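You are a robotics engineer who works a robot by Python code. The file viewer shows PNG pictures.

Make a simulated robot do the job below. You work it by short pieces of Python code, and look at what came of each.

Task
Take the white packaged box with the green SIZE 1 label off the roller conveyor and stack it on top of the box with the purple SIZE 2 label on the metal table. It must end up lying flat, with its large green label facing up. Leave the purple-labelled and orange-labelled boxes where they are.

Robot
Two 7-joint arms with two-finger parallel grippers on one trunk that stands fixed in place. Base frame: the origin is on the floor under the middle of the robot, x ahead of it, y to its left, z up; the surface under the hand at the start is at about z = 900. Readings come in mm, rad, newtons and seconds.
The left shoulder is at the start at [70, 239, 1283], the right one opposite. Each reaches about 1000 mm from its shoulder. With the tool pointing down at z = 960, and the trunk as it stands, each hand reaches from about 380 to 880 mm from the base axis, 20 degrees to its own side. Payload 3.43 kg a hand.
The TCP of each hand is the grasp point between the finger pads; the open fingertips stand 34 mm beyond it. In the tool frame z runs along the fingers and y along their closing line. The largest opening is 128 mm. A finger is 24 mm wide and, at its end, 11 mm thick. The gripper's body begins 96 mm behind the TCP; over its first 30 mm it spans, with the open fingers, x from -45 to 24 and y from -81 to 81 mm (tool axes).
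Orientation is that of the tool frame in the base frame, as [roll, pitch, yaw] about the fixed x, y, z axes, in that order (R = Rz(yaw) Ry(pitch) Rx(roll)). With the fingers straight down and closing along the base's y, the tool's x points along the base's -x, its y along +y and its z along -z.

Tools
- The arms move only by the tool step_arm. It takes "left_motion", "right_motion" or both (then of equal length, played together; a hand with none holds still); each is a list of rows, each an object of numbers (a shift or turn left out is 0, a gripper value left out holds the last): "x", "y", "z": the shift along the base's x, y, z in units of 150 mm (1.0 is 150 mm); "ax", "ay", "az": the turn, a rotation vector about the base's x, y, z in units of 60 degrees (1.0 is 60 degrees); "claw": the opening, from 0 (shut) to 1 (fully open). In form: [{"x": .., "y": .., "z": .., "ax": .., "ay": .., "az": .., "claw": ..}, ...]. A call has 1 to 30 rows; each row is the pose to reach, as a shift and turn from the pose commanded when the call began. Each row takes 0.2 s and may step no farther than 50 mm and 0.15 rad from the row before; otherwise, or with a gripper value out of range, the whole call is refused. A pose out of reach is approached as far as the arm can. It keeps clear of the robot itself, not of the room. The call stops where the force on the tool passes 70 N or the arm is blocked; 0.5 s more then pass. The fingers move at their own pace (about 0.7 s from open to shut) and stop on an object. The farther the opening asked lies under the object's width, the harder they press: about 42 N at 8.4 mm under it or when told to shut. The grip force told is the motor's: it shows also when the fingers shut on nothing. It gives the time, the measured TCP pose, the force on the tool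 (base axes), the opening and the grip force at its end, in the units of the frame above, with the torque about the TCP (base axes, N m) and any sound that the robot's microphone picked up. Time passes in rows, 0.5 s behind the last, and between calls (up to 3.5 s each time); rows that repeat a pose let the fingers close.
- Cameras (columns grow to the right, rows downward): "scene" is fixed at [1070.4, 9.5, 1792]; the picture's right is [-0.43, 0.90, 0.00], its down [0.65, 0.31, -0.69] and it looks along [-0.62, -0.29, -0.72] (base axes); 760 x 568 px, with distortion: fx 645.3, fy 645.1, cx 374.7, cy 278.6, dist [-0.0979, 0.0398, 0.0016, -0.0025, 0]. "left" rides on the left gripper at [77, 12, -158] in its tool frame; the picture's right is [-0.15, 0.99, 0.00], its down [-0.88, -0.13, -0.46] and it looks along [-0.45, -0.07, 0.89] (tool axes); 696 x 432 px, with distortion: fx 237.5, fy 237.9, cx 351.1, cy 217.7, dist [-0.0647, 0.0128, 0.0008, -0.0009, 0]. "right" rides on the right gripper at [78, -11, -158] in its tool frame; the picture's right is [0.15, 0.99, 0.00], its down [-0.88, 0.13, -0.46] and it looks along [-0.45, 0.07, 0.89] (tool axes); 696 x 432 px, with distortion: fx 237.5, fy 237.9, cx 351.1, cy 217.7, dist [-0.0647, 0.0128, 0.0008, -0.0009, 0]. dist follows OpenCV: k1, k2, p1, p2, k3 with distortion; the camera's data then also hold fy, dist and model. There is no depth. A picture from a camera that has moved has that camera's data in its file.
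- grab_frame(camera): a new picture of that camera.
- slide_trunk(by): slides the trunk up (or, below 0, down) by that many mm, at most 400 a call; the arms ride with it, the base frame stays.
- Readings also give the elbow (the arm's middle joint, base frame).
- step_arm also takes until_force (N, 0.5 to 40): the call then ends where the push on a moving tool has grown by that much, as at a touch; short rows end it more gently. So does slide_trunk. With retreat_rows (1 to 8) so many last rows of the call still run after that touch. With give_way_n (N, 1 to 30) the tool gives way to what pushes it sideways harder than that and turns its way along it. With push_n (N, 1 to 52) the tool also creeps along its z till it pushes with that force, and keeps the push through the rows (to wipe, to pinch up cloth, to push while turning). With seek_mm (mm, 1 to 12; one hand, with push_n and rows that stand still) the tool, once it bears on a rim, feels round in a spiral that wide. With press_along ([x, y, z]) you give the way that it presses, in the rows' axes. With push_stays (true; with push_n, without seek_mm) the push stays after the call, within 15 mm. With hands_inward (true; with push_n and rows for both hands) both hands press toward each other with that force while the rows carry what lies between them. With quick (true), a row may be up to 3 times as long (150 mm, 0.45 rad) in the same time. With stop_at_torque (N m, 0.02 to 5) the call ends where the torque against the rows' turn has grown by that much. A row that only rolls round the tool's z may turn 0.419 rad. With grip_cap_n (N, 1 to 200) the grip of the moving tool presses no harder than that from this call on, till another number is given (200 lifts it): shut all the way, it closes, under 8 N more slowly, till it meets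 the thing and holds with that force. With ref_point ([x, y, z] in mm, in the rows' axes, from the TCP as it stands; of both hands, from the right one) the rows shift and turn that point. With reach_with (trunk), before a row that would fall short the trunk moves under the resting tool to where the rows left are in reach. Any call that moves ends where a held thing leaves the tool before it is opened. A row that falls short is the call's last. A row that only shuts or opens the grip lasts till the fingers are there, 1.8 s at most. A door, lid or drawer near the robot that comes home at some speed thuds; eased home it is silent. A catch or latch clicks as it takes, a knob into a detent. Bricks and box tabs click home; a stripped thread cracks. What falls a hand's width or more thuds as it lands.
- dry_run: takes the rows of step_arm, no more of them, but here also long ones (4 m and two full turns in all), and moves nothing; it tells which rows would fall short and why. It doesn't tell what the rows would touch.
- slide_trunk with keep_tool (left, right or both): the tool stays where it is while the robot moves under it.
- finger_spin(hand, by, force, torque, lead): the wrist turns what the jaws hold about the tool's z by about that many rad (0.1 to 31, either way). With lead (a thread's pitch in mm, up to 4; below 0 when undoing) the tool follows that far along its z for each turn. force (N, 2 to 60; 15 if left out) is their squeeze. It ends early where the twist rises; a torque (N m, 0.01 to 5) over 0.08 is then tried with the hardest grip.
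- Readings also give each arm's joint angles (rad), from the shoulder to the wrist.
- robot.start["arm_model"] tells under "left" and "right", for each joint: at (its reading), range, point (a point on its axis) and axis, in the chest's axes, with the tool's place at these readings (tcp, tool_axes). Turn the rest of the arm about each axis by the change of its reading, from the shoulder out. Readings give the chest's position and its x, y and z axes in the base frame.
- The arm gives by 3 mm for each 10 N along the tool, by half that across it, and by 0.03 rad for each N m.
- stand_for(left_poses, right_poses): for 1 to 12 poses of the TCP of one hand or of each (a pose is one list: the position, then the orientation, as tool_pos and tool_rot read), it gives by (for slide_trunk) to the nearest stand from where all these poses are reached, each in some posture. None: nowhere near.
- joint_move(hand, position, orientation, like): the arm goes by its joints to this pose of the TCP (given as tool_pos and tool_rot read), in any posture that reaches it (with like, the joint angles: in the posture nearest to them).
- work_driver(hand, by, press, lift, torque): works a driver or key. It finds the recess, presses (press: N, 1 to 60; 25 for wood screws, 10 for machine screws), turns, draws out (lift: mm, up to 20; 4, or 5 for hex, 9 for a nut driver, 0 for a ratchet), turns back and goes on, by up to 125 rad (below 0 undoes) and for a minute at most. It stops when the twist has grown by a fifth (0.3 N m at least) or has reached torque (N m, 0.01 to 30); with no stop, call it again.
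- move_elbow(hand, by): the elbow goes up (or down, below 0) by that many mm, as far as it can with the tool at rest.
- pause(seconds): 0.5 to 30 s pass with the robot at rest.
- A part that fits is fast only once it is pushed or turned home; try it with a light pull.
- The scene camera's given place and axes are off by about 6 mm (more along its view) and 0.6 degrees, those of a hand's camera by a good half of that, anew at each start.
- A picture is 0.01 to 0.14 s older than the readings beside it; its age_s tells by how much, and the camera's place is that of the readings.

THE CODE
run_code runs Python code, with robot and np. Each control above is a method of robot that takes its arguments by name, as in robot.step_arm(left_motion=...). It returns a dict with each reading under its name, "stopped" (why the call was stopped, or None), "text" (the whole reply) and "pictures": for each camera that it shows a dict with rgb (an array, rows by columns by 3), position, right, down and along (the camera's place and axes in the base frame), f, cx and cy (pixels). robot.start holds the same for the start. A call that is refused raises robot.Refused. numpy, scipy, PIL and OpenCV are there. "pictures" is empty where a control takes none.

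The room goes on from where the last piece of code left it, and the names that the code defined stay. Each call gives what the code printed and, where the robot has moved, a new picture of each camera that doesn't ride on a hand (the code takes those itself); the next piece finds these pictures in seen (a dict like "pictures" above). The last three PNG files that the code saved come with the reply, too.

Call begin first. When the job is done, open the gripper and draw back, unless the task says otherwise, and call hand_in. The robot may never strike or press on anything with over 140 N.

Request:
begin()

```text
The code runs in /workdir/runs/start0.
t: 0.0
left_tool_pos: [518.5, -24.6, 1210.9]
left_tool_rot: [3.14, 0.004, -3.141]
left_ft_force: [0.1, -0.1, 1.1]
left_ft_torque: [0.0, -0.04, 0.04]
left_width: 128.0
left_finger_force: 0.0
left_joint angles: [1.709, 0.216, -1.311, 1.728, -1.382, 1.833, -1.588]
left_elbow: [489.6, 299.7, 1347.8]
right_tool_pos: [429.0, -597.4, 1181.0]
right_tool_rot: [3.139, 0.001, 3.14]
right_ft_force: [0.6, 0.4, -0.2]
right_ft_torque: [0.0, 0.02, -0.02]
right_width: 128.1
right_finger_force: 0.0
right_joint angles: [0.96, 1.449, -0.517, 1.808, 1.609, -2.026, 0.332]
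right_elbow: [144.3, -664.0, 1267.0]
trunk travel left (down, up): [-763.0, 177.0]
chest position: [-9.2, -1.4, 1283.6]
chest axes: [[1.0, -0.0004, 0.0064], [0.0004, 1.0, 0.0012], [-0.0064, -0.0012, 1.0]]
at 0 s; pictures: scene
```

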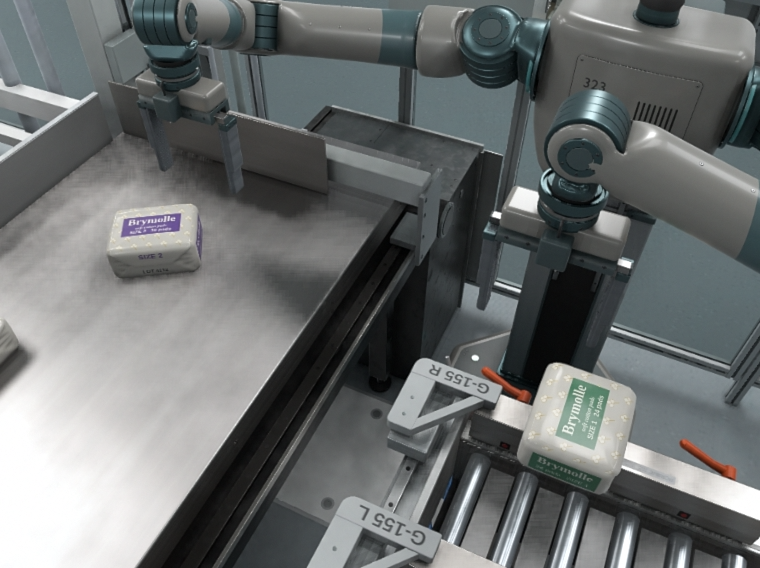

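```python
from PIL import Image
import cv2
print(robot.start.keys())
print({k:v for k,v in robot.start.items() if k not in('pictures','text')})
for c in ['left','right','scene']:
    r=robot.grab_frame(camera=c)
    p=r['pictures'][c]
    print(c,{k:v for k,v in p.items() if k!='rgb'})
    im=Image.fromarray(p['rgb']); im=im.resize((im.width*2,im.height*2),Image.LANCZOS); im.save(f'{c}.png')
```

```text
dict_keys(['stopped', 'text', 't', 'left_tool_pos', 'left_tool_rot', 'left_ft_force', 'left_ft_torque', 'left_width', 'left_finger_force', 'left_joint angles', 'left_elbow', 'right_tool_pos', 'right_tool_rot', 'right_ft_force', 'right_ft_torque', 'right_width', 'right_finger_force', 'right_joint angles', 'right_elbow', 'trunk travel left (down, up)', 'chest position', 'chest axes', 'pictures', 'arm_model'])
{'stopped': None, 't': 0.0, 'left_tool_pos': [518.5, -24.6, 1210.9], 'left_tool_rot': [3.14, 0.004, -3.141], 'left_ft_force': [0.1, -0.1, 1.1], 'left_ft_torque': [0.0, -0.04, 0.04], 'left_width': 128.0, 'left_finger_force': 0.0, 'left_joint angles': [1.709, 0.216, -1.311, 1.728, -1.382, 1.833, -1.588], 'left_elbow': [489.6, 299.7, 1347.8], 'right_tool_pos': [429.0, -597.4, 1181.0], 'right_tool_rot': [3.139, 0.001, 3.14], 'right_ft_force': [0.6, 0.4, -0.2], 'right_ft_torque': [0.0, 0.02, -0.02], 'right_width': 128.1, 'right_finger_force': 0.0, 'right_joint angles': [0.96, 1.449, -0.517, 1.808, 1.609, -2.026, 0.332], 'right_elbow': [144.3, -664.0, 1267.0], 'trunk travel left (down, up)': [-763.0, 177.0], 'chest position': [-9.2, -1.4, 1283.6], 'chest axes': [[1.0, -0.0004, 0.0064], [0.0004, 1.0, 0.0012], [-0.0064, -0.0012, 1.0]], 'arm_model': {'left': {'at': [1.7078, 0.21625, -1.31092, 1.72735, -1.3823, 1.8326, -1.58773], 'range': [[-1.15192, 2.96706], [-0.40143, 2.56563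], [-2.56563, 2.56563], [0.03491, 2.51327], [-2.86234, 2.86234], [-2.00713, 2.00713], [-3.00197, 3.00197]], 'point': [[78.2, 164.9, -1.9], [78.2, 241.0, -2.0], [202.7, 268.6, 14.4], [498.7, 302.2, 61.7], [532.8, 200.4, 95.2], [537.2, -20.6, 154.6], [536.6, -20.7, 99.6]], 'axis': [[0.0, -1.0, 0.0012], [-0.1302, 0.0012, 0.9915], [-0.9684, -0.2148, -0.1269], [0.1805, -0.2521, -0.9507], [-0.0191, 0.9655, -0.2597], [0.9998, 0.0166, -0.0116], [0.0116, 0.0012, 0.9999]], 'slides': [False, False, False, False, False, False, False], 'tcp': [534.5, -20.9, -81.4], 'tool_axes': [[-0.9999, 0.0003, 0.0116], [0.0002, 1.0, -0.0012], [-0.0116, -0.0012, -0.9999]]}, 'right': {'at': [0.96011, 1.4481, -0.51697, 1.80764, 1.60919, -2.02685, 0.33126], 'range': [[-1.15192, 2.96706], [-0.40143, 2.56563], [-2.56563, 2.56563], [0.03491, 2.51327], [-2.86234, 2.86234], [-2.00713, 2.00713], [-3.00197, 3.00197]], 'point': [[78.2, -161.7, -1.5], [78.2, -237.9, -1.4], [91.1, -365.4, -10.3], [150.5, -661.1, -17.3], [252.6, -660.6, 30.0], [448.2, -593.7, 128.3], [447.5, -593.8, 73.3]], 'axis': [[0.0, -1.0, 0.0012], [-0.5787, -0.001, -0.8155], [0.0998, -0.9926, -0.0696], [-0.4177, -0.1053, 0.9025], [0.8545, 0.2922, 0.4295], [0.3248, -0.9458, -0.0026], [-0.0123, -0.0015, -0.9999]], 'slides': [False, False, False, False, False, False, False], 'tcp': [445.3, -594.1, -107.7], 'tool_axes': [[-0.9999, 0.0005, 0.0123], [0.0005, 1.0, -0.0015], [-0.0123, -0.0015, -0.9999]]}}}
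left {'position': array([ 440. ,  -11.4, 1368.7]), 'right': array([0.1487, 0.9889, 0.001 ]), 'down': array([ 0.8798, -0.1327,  0.4567]), 'along': array([ 0.4517, -0.0671, -0.8896]), 'f': 237.5, 'cx': 351.1, 'cy': 217.7, 'fy': 237.9, 'dist': array([-0.0647,  0.0128,  0.0008, -0.0009,  0.    ]), 'model': 'radial', 'age_s': 0.022}
right {'position': array([ 352.3, -608.1, 1340.1]), 'right': array([-1.456e-01,  9.894e-01,  7.000e-04]), 'down': array([0.8799, 0.1292, 0.4574]), 'along': array([ 0.4524,  0.0672, -0.8893]), 'f': 237.5, 'cx': 351.1, 'cy': 217.7, 'fy': 237.9, 'dist': array([-0.0647,  0.0128,  0.0008, -0.0009,  0.    ]), 'model': 'radial', 'age_s': 0.055}
scene {'position': array([1070.4,    9.5, 1792. ]), 'right': array([-0.4275,  0.904 ,  0.    ]), 'down': array([ 0.6545,  0.3095, -0.6898]), 'along': array([-0.6235, -0.2949, -0.724 ]), 'f': 645.3, 'cx': 374.7, 'cy': 278.6, 'fy': 645.1, 'dist': array([-0.0979,  0.0398,  0.0016, -0.0025,  0.    ]), 'model': 'radial', 'age_s': 0.11}
at 0 s; pictures: left.png, right.png, scene.png
```

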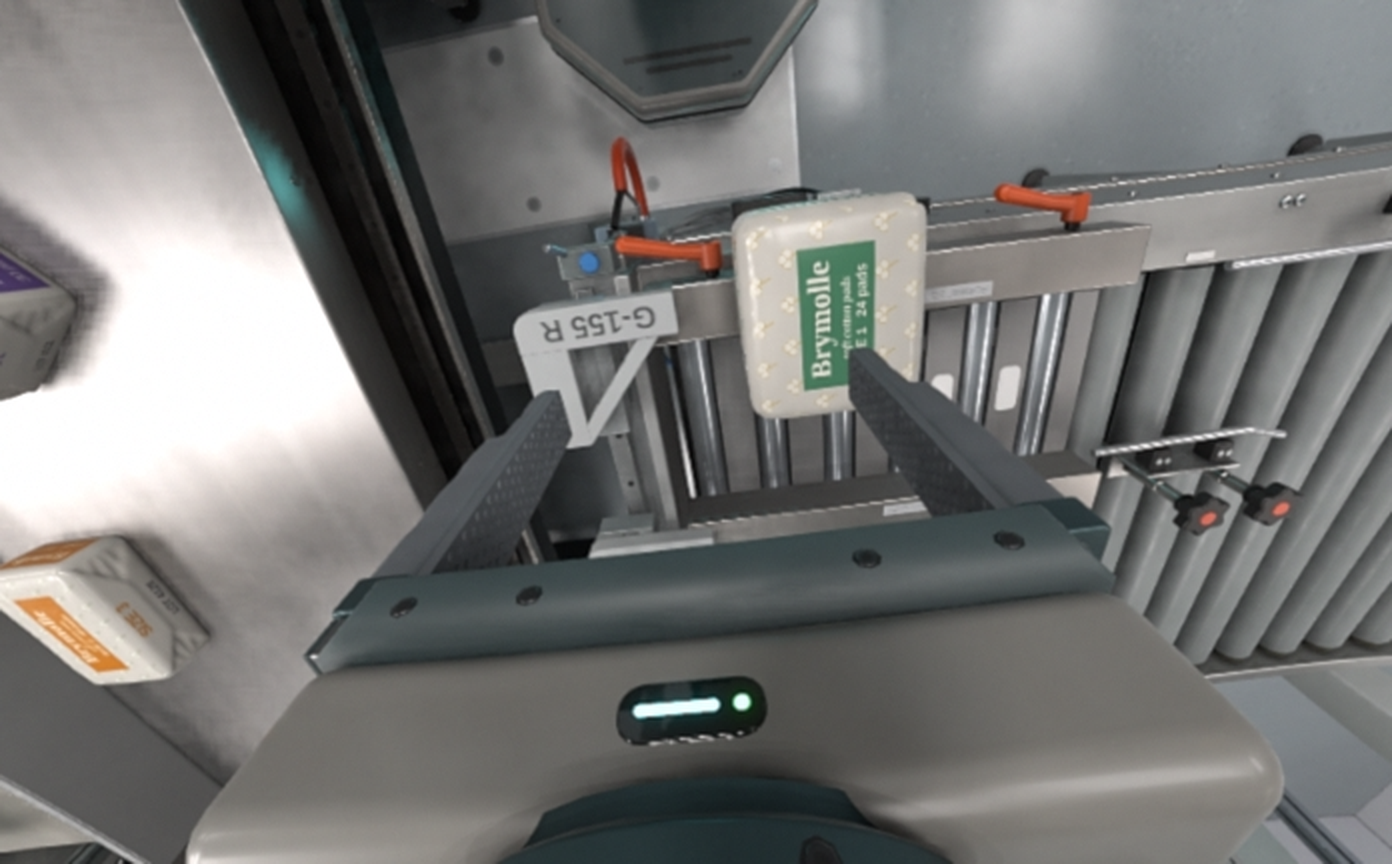

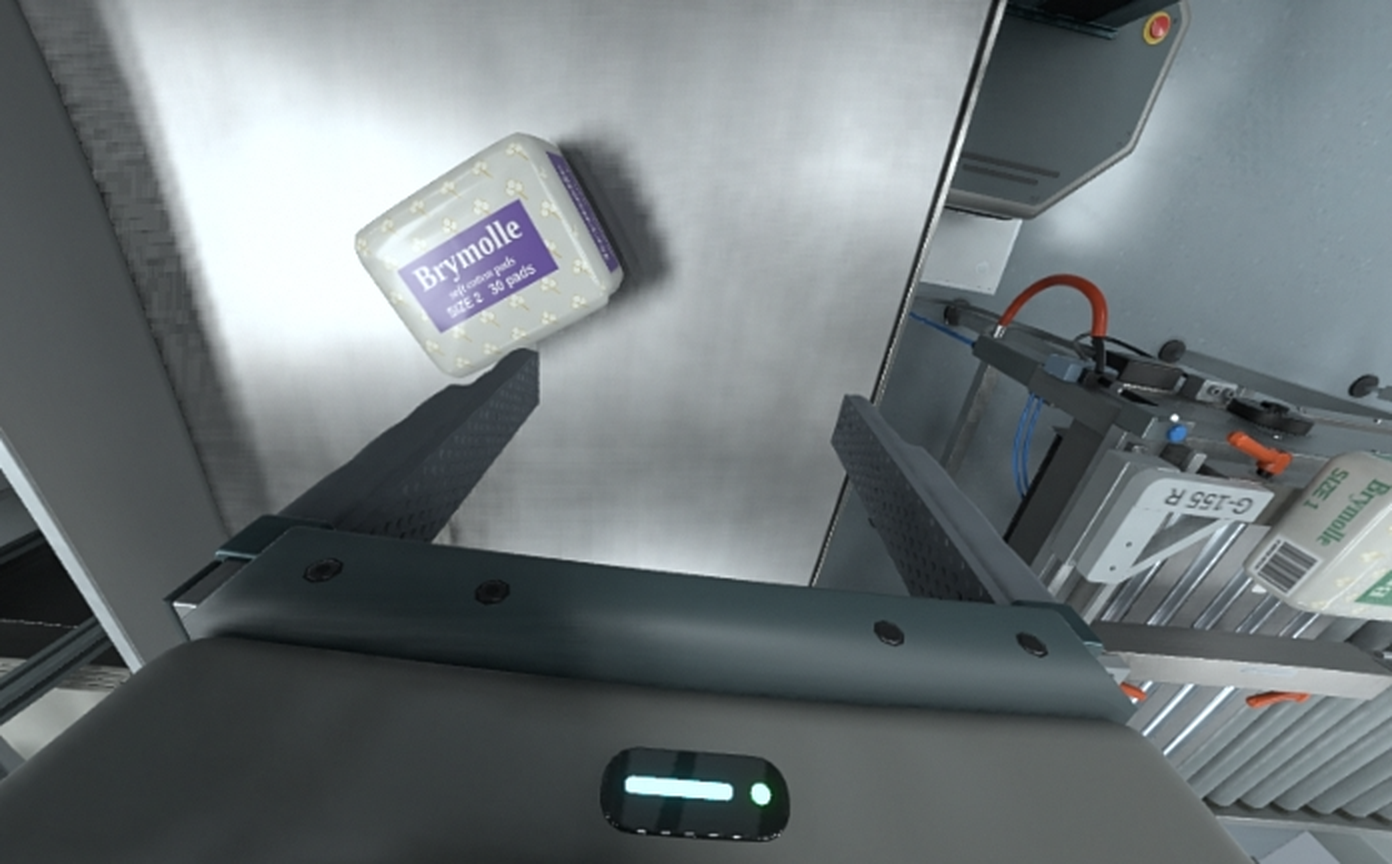

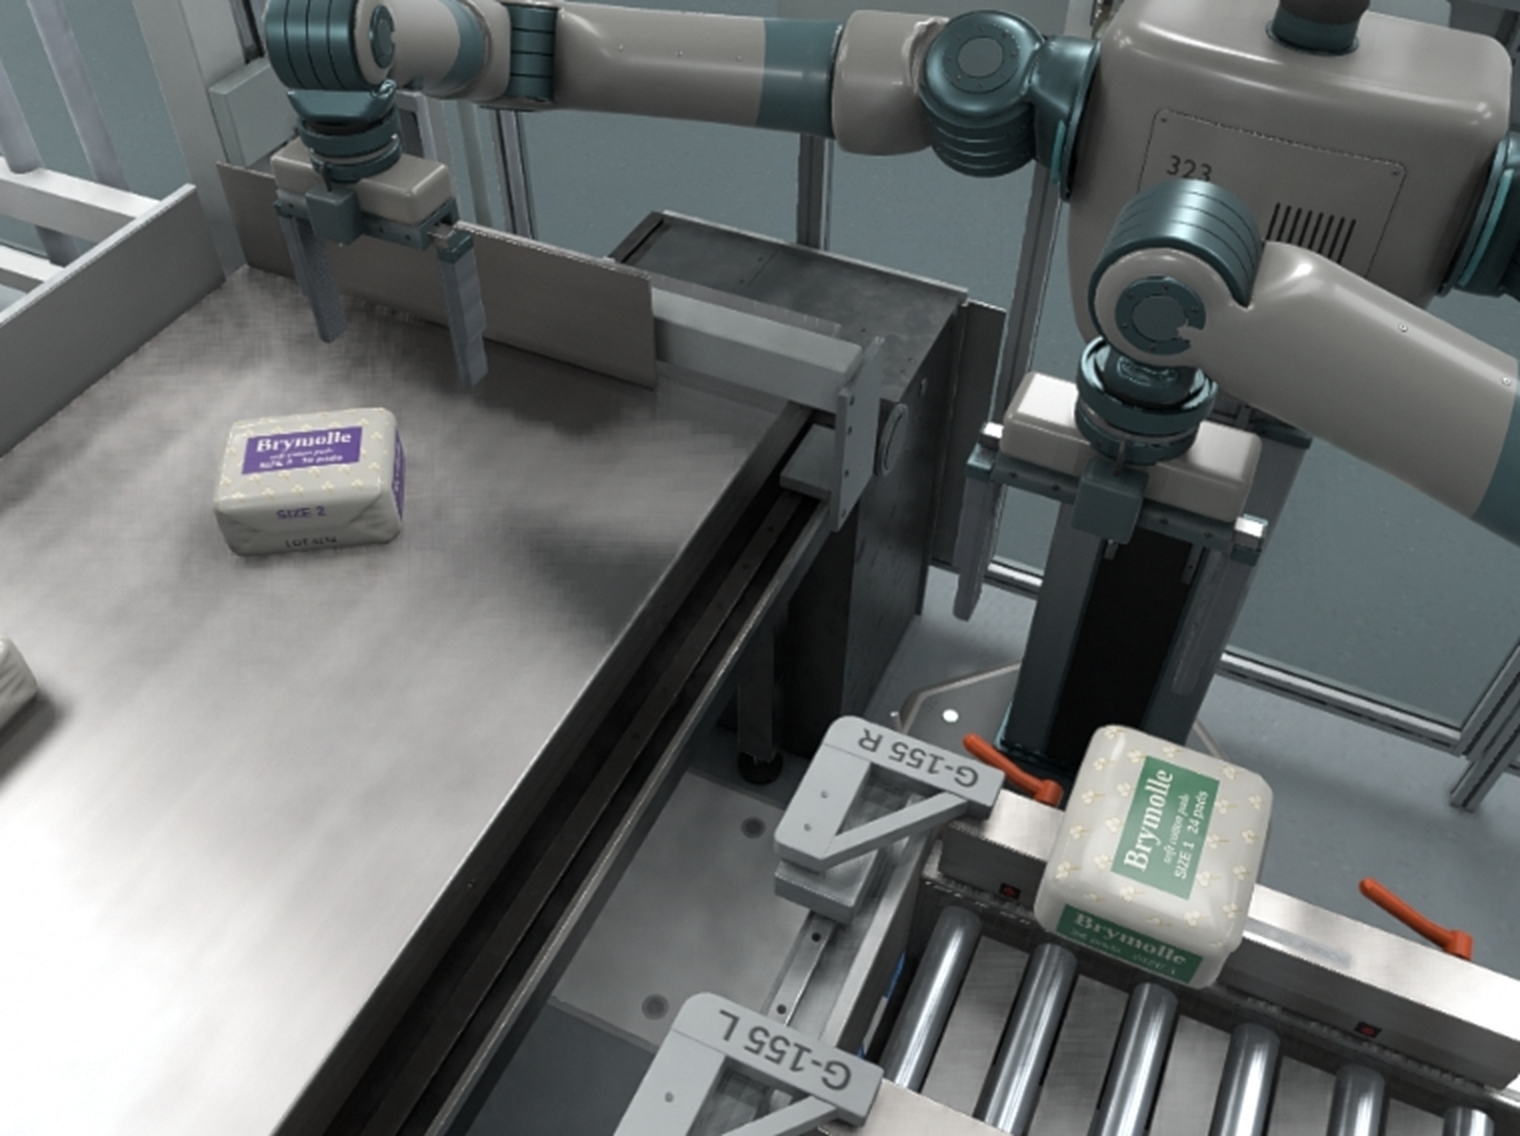

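```python
from scipy.spatial.transform import Rotation as Rot
def K(p): return np.array([[p['f'],0,p['cx']],[0,p['fy'],p['cy']],[0,0,1.]])
def Rm(p):
    M=np.stack([p['right'],p['down'],p['along']],1).astype(float)
    u,s,vt=np.linalg.svd(M); return u@vt
def ray(p,uv):
    x=cv2.undistortPointsIter(np.array([[uv]],float),K(p),np.array(p['dist'],float),None,None,(3,100,1e-10))[0,0]
    d=Rm(p)@np.array([x[0],x[1],1]); return np.array(p['position'],float),d/np.linalg.norm(d)
def onz(p,uv,z):
    o,d=ray(p,uv); return o+d*(z-o[2])/d[2]
def proj(p,X):
    X=np.atleast_2d(np.array(X,float)); Y=(X-p['position'])@Rm(p)
    return cv2.projectPoints(Y,np.zeros(3),np.zeros(3),K(p),np.array(p['dist'],float))[0][:,0]
def tri(obs):
    A=np.zeros((3,3));b=np.zeros(3)
    rs=[ray(p,uv) for p,uv in obs]
    for o,d in rs:
        M=np.eye(3)-np.outer(d,d);A+=M;b+=M@o
    X=np.linalg.solve(A,b)
    return X,[round(float(np.linalg.norm(np.cross(X-o,d))),1) for o,d in rs]
def grab(c): return robot.grab_frame(camera=c)['pictures'][c]
def crop(p,box,s,name,step=10):
    from PIL import ImageDraw
    x0,y0,x1,y1=box
    im=Image.fromarray(p['rgb']).crop(box).resize(((x1-x0)*s,(y1-y0)*s),Image.BICUBIC)
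    d=ImageDraw.Draw(im)
    for x in range((x0//step+1)*step,x1,step):
        X=(x-x0+.5)*s; d.line([X,0,X,8],fill='red'); d.text((X+2,8),str(x),fill='red')
    for y in range((y0//step+1)*step,y1,step):
        Y=(y-y0+.5)*s; d.line([0,Y,8,Y],fill='red'); d.text((10,Y-4),str(y),fill='red')
    im.save(name); return im
L0=grab('left');R0=grab('right');S0=grab('scene')
crop(L0,(340,70,500,230),6,'a.png')
crop(S0,(490,340,670,520),6,'b.png')
crop(R0,(576,190,696,350),6,'c.png')
```

```text
at 0 s; pictures: a.png, b.png, c.png
```

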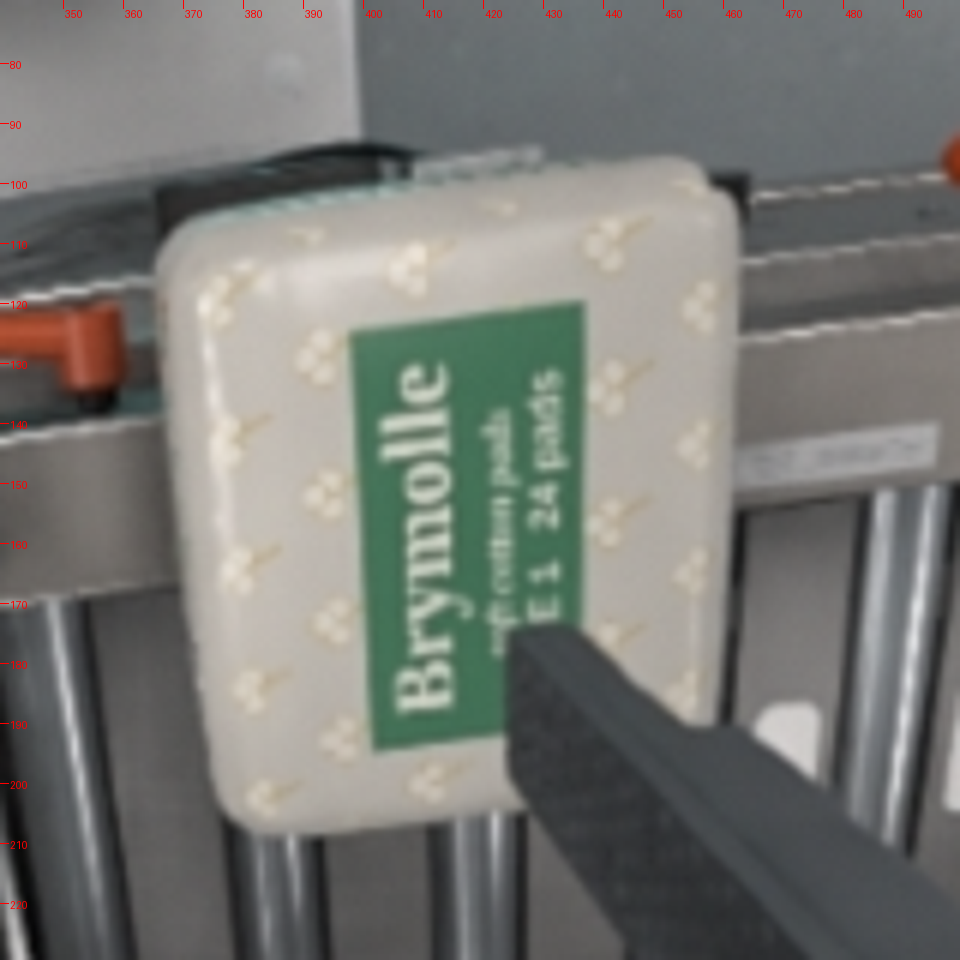

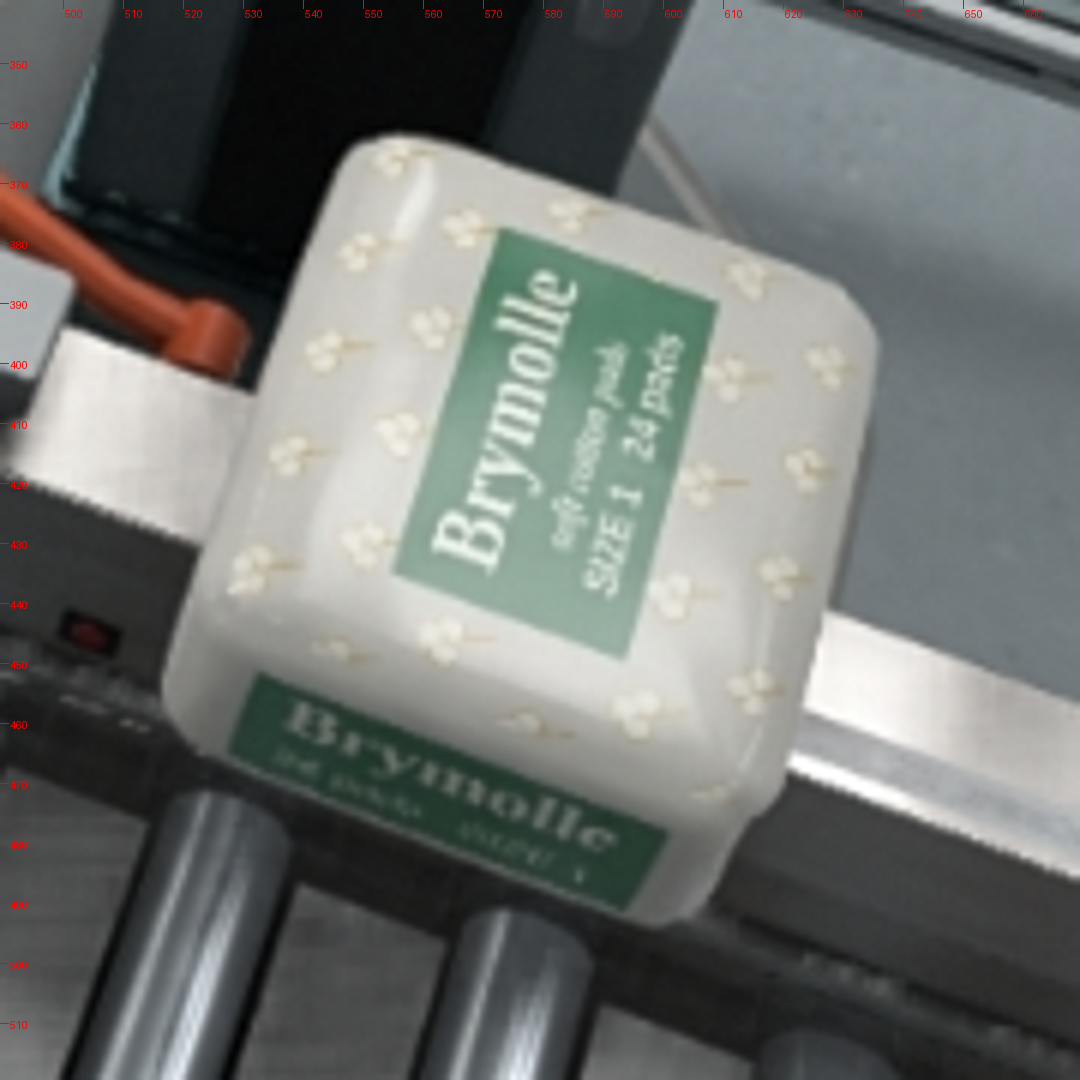

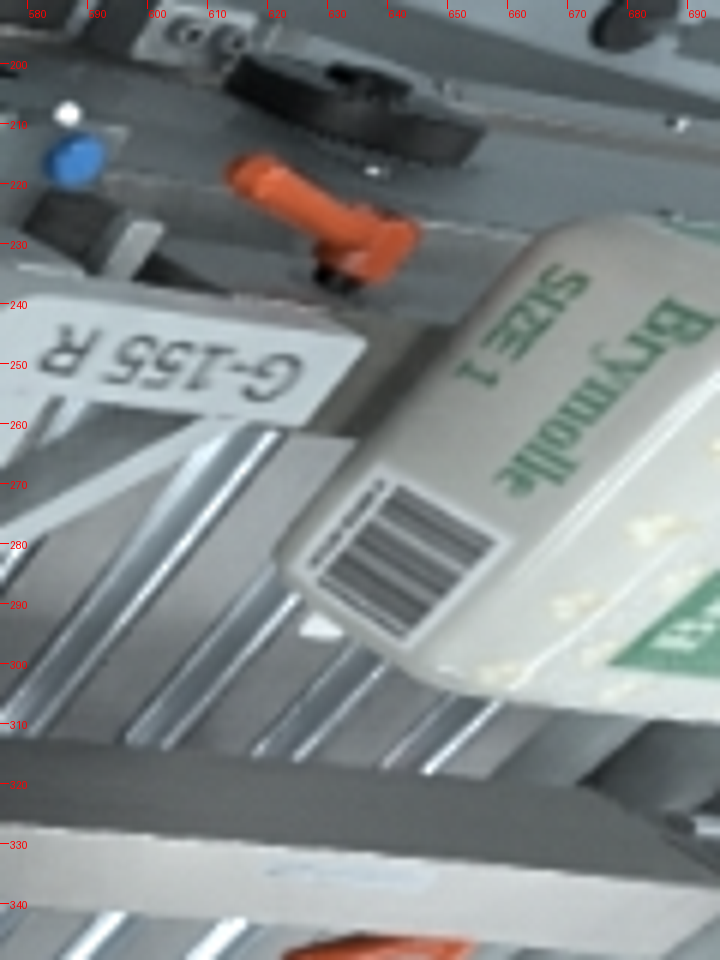

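```python
print('TL',tri([(L0,(397.8,124.8)),(S0,(572.8,377.2))]))
print('TR',tri([(L0,(437.0,119.3)),(S0,(609.5,389.8))]))
print('BL',tri([(L0,(401.5,194.8)),(S0,(554.8,434.8))]))
print('BL3',tri([(L0,(401.5,194.8)),(S0,(554.8,434.8)),(R0,(677.2,300.2))]))
print('BL LR',tri([(L0,(401.5,194.8)),(R0,(677.2,300.2))]))
crop(R0,(165,50,345,210),6,'a.png')
crop(S0,(90,185,220,295),8,'b.png')
crop(L0,(0,100,120,360),4,'c.png')
```

```text
TL (array([ 480.48228927,   42.03580357, 1044.96749509]), [1.8, 1.8])
TR (array([ 480.44040812,   93.49221628, 1045.72739841]), [0.9, 0.9])
BL (array([ 579.53903053,   42.01763864, 1041.87012953]), [1.4, 1.4])
BL3 (array([ 580.68564578,   41.89506469, 1046.82468565]), [3.2, 2.4, 2.6])
BL LR (array([ 579.34412864,   42.03591477, 1048.47290409]), [2.5, 2.5])
at 0 s; pictures: a.png, b.png, c.png
```

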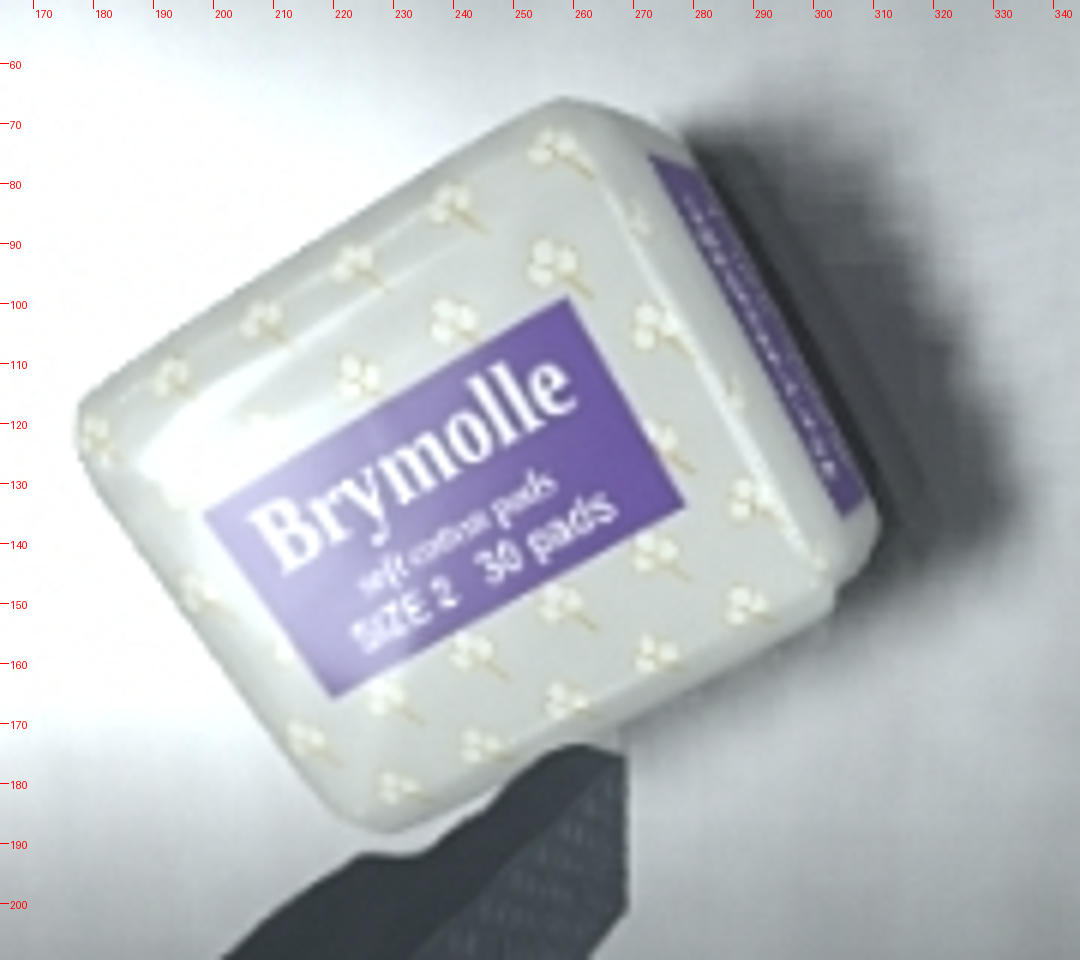

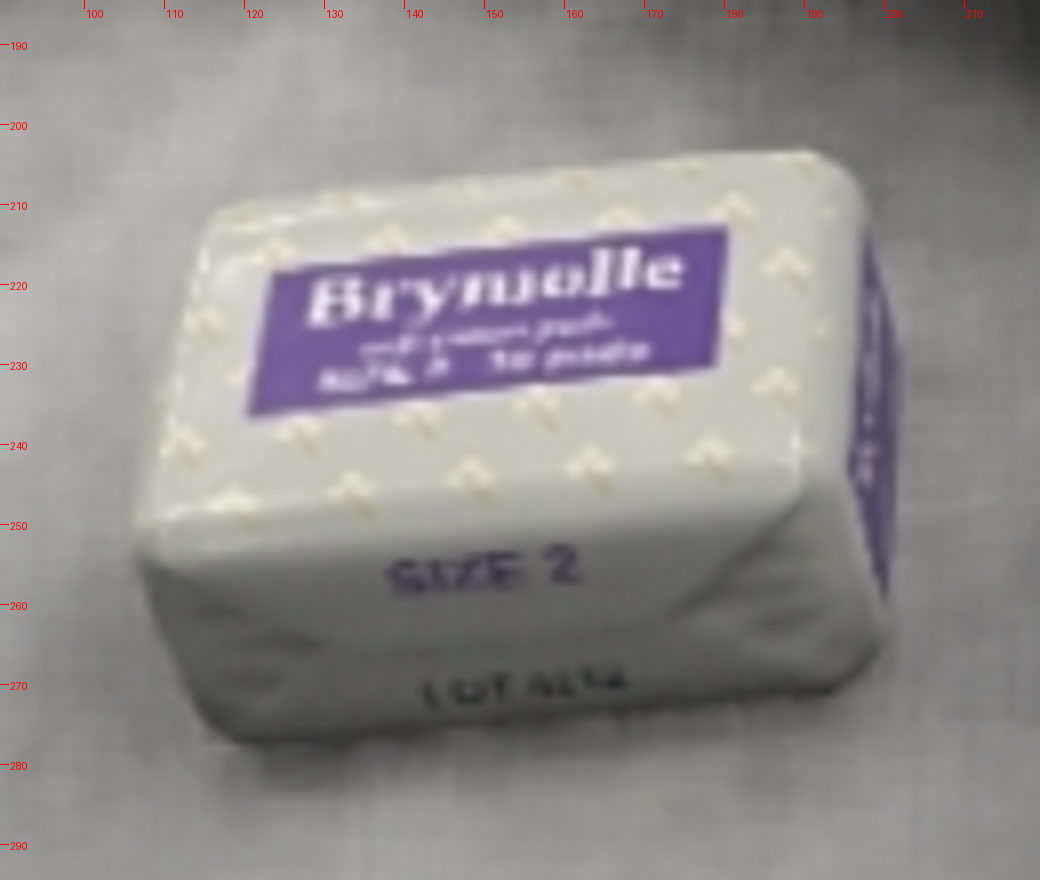

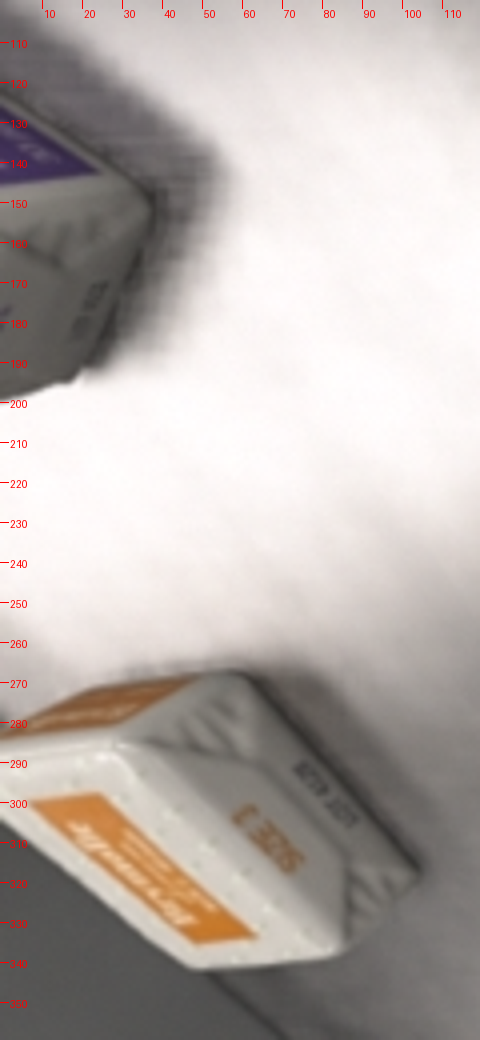

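```python
def cp(box,s,xy): return (box[0]+xy[0]/s-.5, box[1]+xy[1]/s-.5)
bR=(165,50);bS=(90,185)
PR=[(203,514),(567,295),(688,505),(333,699)]
PS=[(272,272),(729,226),(718,366),(246,418)]
PP=[]
for a,b in zip(PR,PS):
    X,e=tri([(R0,cp(bR,6,a)),(S0,cp(bS,8,b))]);print(X.round(1),e);PP.append(X)
PP=np.array(PP);print(PP.mean(0), np.linalg.norm(PP[1]-PP[0]),np.linalg.norm(PP[2]-PP[1]), np.degrees(np.arctan2(*(PP[1]-PP[0]+PP[2]-PP[3])[[1,0]])))
# green outline
for n,xy in [('L TL',(160,260)),('L',(185,600)),('BL',(215,790)),('B',(400,825)),('R',(725,700)),('TR',(740,230)),('T',(450,185))]:
    print(n,onz(L0,cp((340,70),6,xy),1045).round(1),onz(L0,cp((340,70),6,xy),1030).round(1))
# rail corner
print('rail right end', onz(L0,(574,112),980),onz(L0,(571,138),980))
print('G155R corner',tri([(L0,(337,145)),(S0,(502,387))]))
print('G155R corner',tri([(L0,(337,145)),(S0,(502,387)),(R0,(636.5,246.3))]))
```

```text
[ 432.9 -827.5  979.6] [1.7, 1.7]
[ 372.  -735.3  980.4] [1.9, 1.9]
[ 415.1 -705.8  981.3] [1.6, 1.6]
[ 476.3 -798.5  979.4] [1.4, 1.4]
[ 424.0529774  -766.77681237  980.18977618] 110.54254465203793 52.28256041377384 123.4395693104364
L TL [ 460.1    5.2 1045. ] [ 461.1    6.  1030. ]
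L [ 533.9    1.9 1045. ] [ 538.2    2.5 1030. ]
BL [ 582.5    3.8 1045. ] [ 589.1    4.5 1030. ]
B [ 598.8   48.8 1045. ] [ 606.2   51.6 1030. ]
R [ 577.1  129.2 1045. ] [ 583.4  135.8 1030. ]
TR [ 470.8  127.7 1045. ] [ 472.2  134.2 1030. ]
T [ 454.1   66.6 1045. ] [ 454.7   70.2 1030. ]
rail right end [504.27100857 335.74591433 980.        ] [545.12048637 340.92035618 980.        ]
G155R corner (array([502.72317258, -46.31627267, 993.44737474]), [3.9, 3.9])
G155R corner (array([504.77864734, -45.8381212 , 998.56789762]), [4.7, 4.1, 2.2])
at 0 s; pictures: none, as the robot has not moved
```

```python
state={}
def upd(r):
    for k,v in r.items():
        if k not in('pictures',): state[k]=v
    return r
upd(robot.start)
def pose(h): return np.array(state[h+'_tool_pos'],float), Rot.from_euler('xyz',state[h+'_tool_rot'])
def show(r,h):
    print('t',r.get('t'),'stop',r['stopped'],{k:r[h+'_'+k] for k in ['tool_pos','tool_rot','ft_force','ft_torque','width','finger_force']})
def mkrows(dp,rv,step=35,astep=0.11,claw=None,hold=0,ease=True):
    n=int(max(1,np.ceil(max(np.linalg.norm(dp)/step,np.linalg.norm(rv)/astep))))
    ts=np.arange(1,n+1)/n
    if ease and n>=2:
        w=np.r_[0.35,0.7,np.ones(n-1),0.7,0.35]; ts=np.cumsum(w)/w.sum()
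    rows=[]
    for t in list(ts)+[1.0]*hold:
        a=dp*t/150; b=rv*t/(np.pi/3)
        row=dict(x=float(a[0]),y=float(a[1]),z=float(a[2]),ax=float(b[0]),ay=float(b[1]),az=float(b[2]))
        if claw is not None: row['claw']=float(claw)
        rows.append(row)
    return rows
def move(h,pos=None,R=None,d=None,step=35,astep=0.11,claw=None,hold=0,dry=False,ease=True,**kw):
    p,R0_=pose(h)
    dp=np.array(d,float) if d is not None else (np.zeros(3) if pos is None else np.array(pos,float)-p)
    rv=np.zeros(3) if R is None else (R*R0_.inv()).as_rotvec()
    rows=mkrows(dp,rv,step,astep,claw,hold,ease)
    if dry:
        r=robot.dry_run(**{h+'_motion':rows});print(r['text']);return r
    r=upd(robot.step_arm(**{h+'_motion':rows},**kw));show(r,h);return r
def down(yaw=0): return Rot.from_euler('z',yaw,degrees=True)*Rot.from_euler('xyz',[np.pi,0,np.pi])
def save(p,name,s=2):
    im=Image.fromarray(p['rgb']); im.resize((im.width*s,im.height*s),Image.LANCZOS).save(name)
move('left',pos=[560,56,1200],R=down(),hold=2)
L1=grab('left');save(L1,'a.png')
move('left',pos=[600,56,1130],R=down(),hold=2)
L2=grab('left');save(L2,'b.png')
```

```text
t 2.6 stop None {'tool_pos': [561.6, 58.1, 1197.0], 'tool_rot': [-3.14, -0.005, 3.14], 'ft_force': [-0.1, 0.4, 0.2], 'ft_torque': [-0.01, -0.01, 0.03], 'width': 128.0, 'finger_force': 0.0}
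t 4.3 stop None {'tool_pos': [601.2, 54.9, 1130.5], 'tool_rot': [3.14, 0.001, 3.141], 'ft_force': [-0.6, -0.3, 0.6], 'ft_torque': [0.01, -0.01, 0.01], 'width': 128.0, 'finger_force': 0.2}
at 4 s; pictures: scene, a.png, b.png
```

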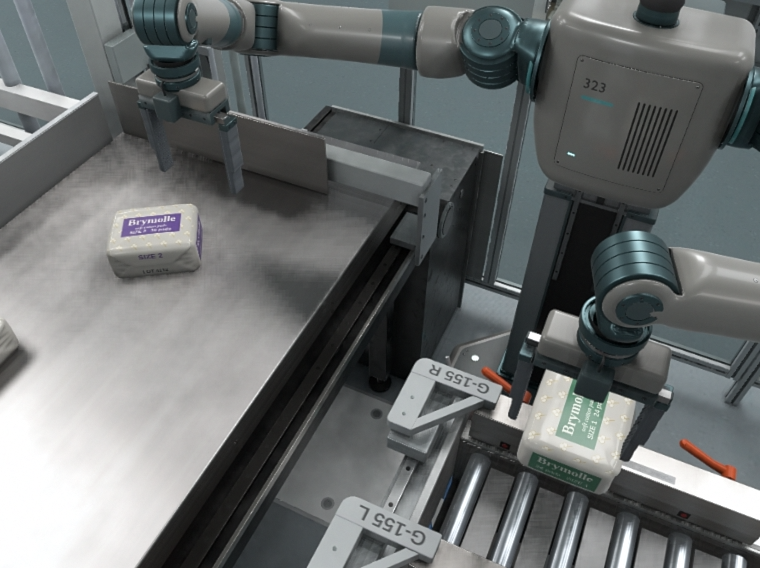

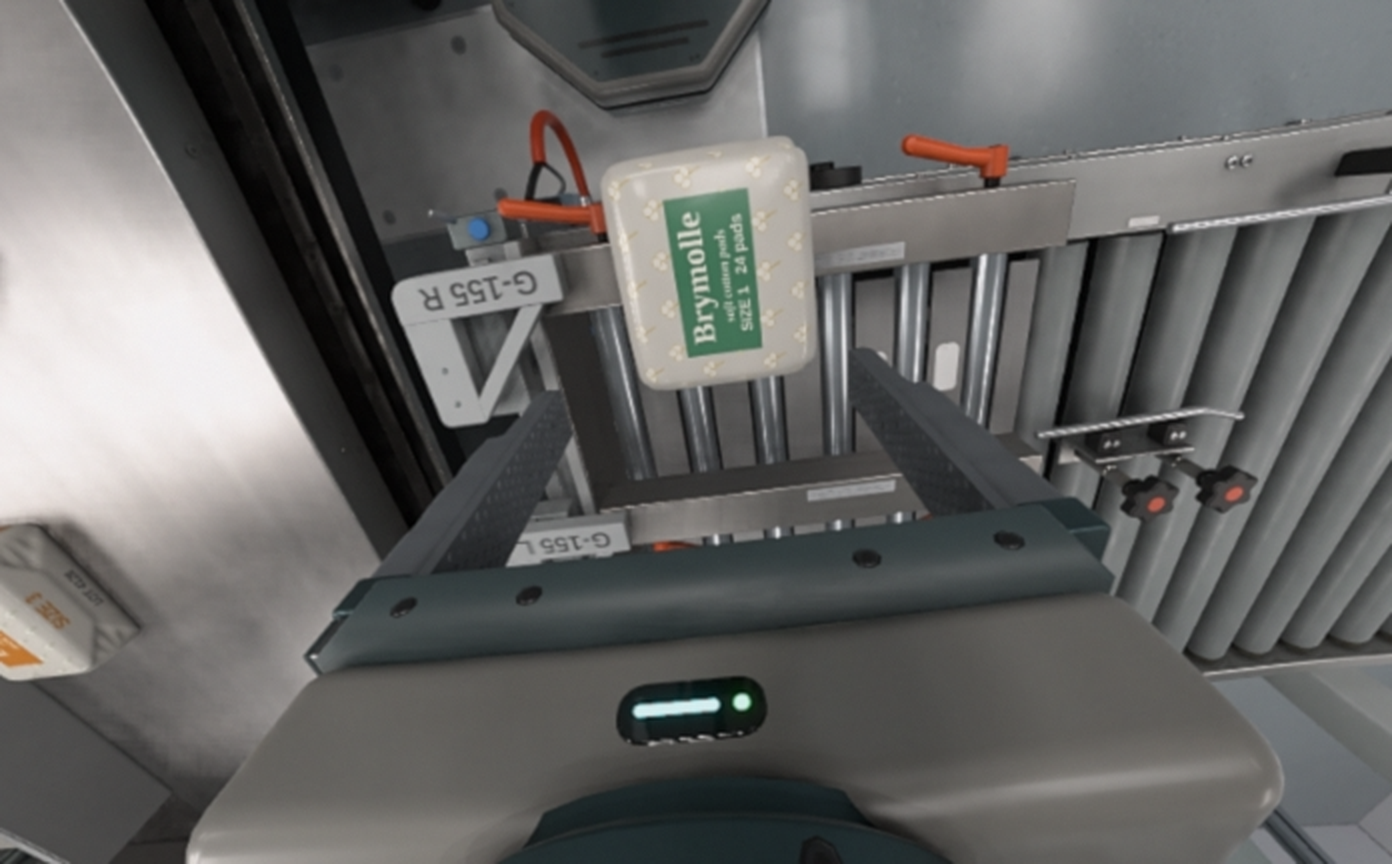

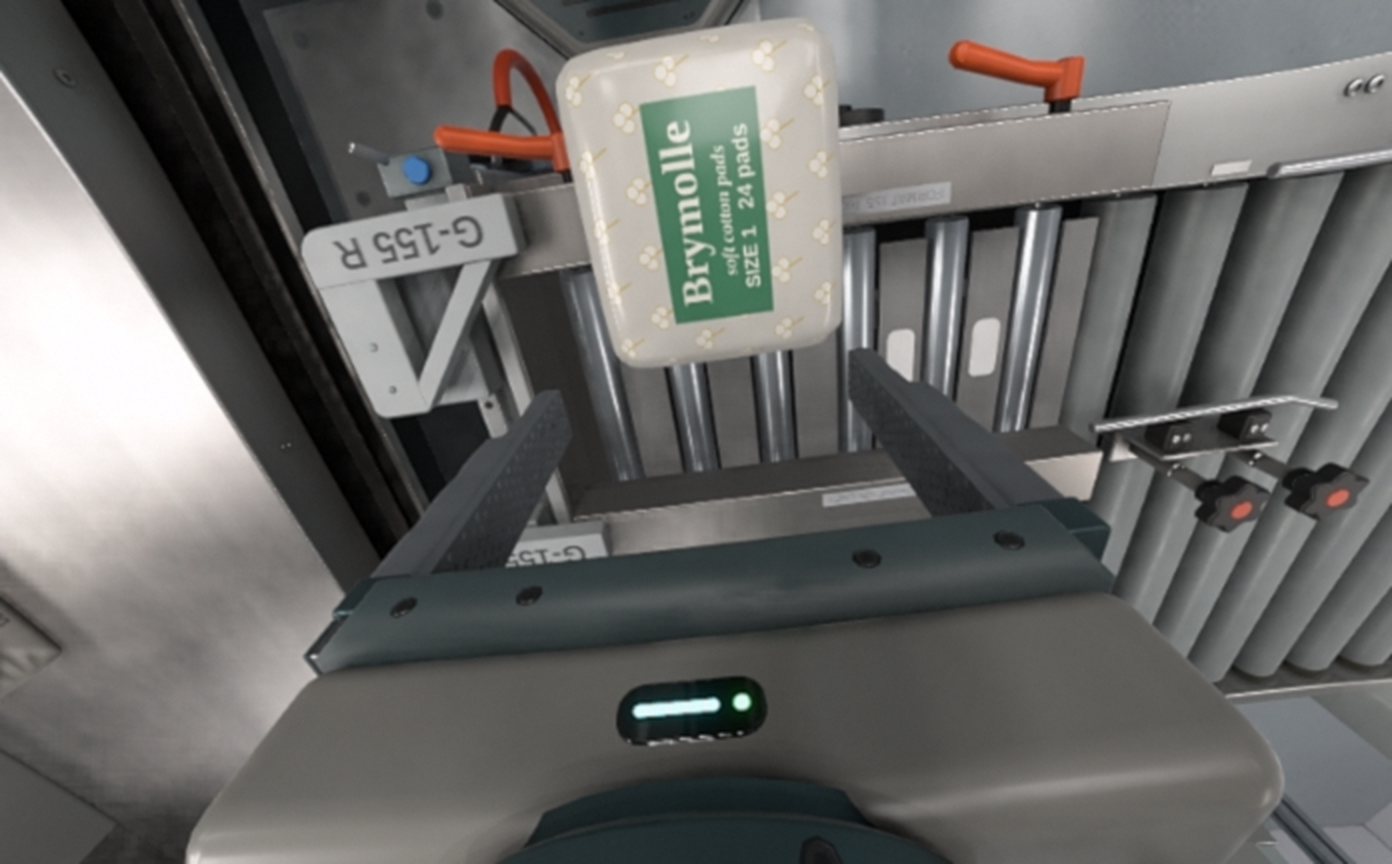

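```python
move('left',pos=[600,-10,1130],R=down(),hold=3)
L3=grab('left');save(L3,'a.png')
move('left',pos=[600,120,1130],R=down(),hold=3)
L4=grab('left');save(L4,'b.png')
move('left',pos=[600,260,1130],R=down(),hold=3)
L5=grab('left');save(L5,'c.png')
for p in (L3,L4,L5):print(p['position'])
```

```text
t 6.3 stop None {'tool_pos': [599.6, -8.3, 1128.9], 'tool_rot': [3.14, 0.003, 3.141], 'ft_force': [0.9, -0.9, 1.2], 'ft_torque': [0.0, -0.01, 0.0], 'width': 128.0, 'finger_force': 0.1}
t 8.3 stop None {'tool_pos': [598.5, 117.9, 1131.7], 'tool_rot': [-3.139, -0.002, 3.141], 'ft_force': [-0.2, -0.5, 0.1], 'ft_torque': [-0.01, 0.03, -0.02], 'width': 128.0, 'finger_force': 0.0}
t 10.6 stop None {'tool_pos': [601.0, 261.9, 1130.4], 'tool_rot': [-3.139, -0.002, 3.141], 'ft_force': [-0.2, 0.6, 0.5], 'ft_torque': [0.01, -0.04, -0.01], 'width': 128.0, 'finger_force': 0.0}
[ 521.4    2.9 1286.4]
[ 522.1  130.7 1289.1]
[ 523.6  273.5 1289. ]
at 11 s; pictures: scene, a.png, b.png, c.png
```

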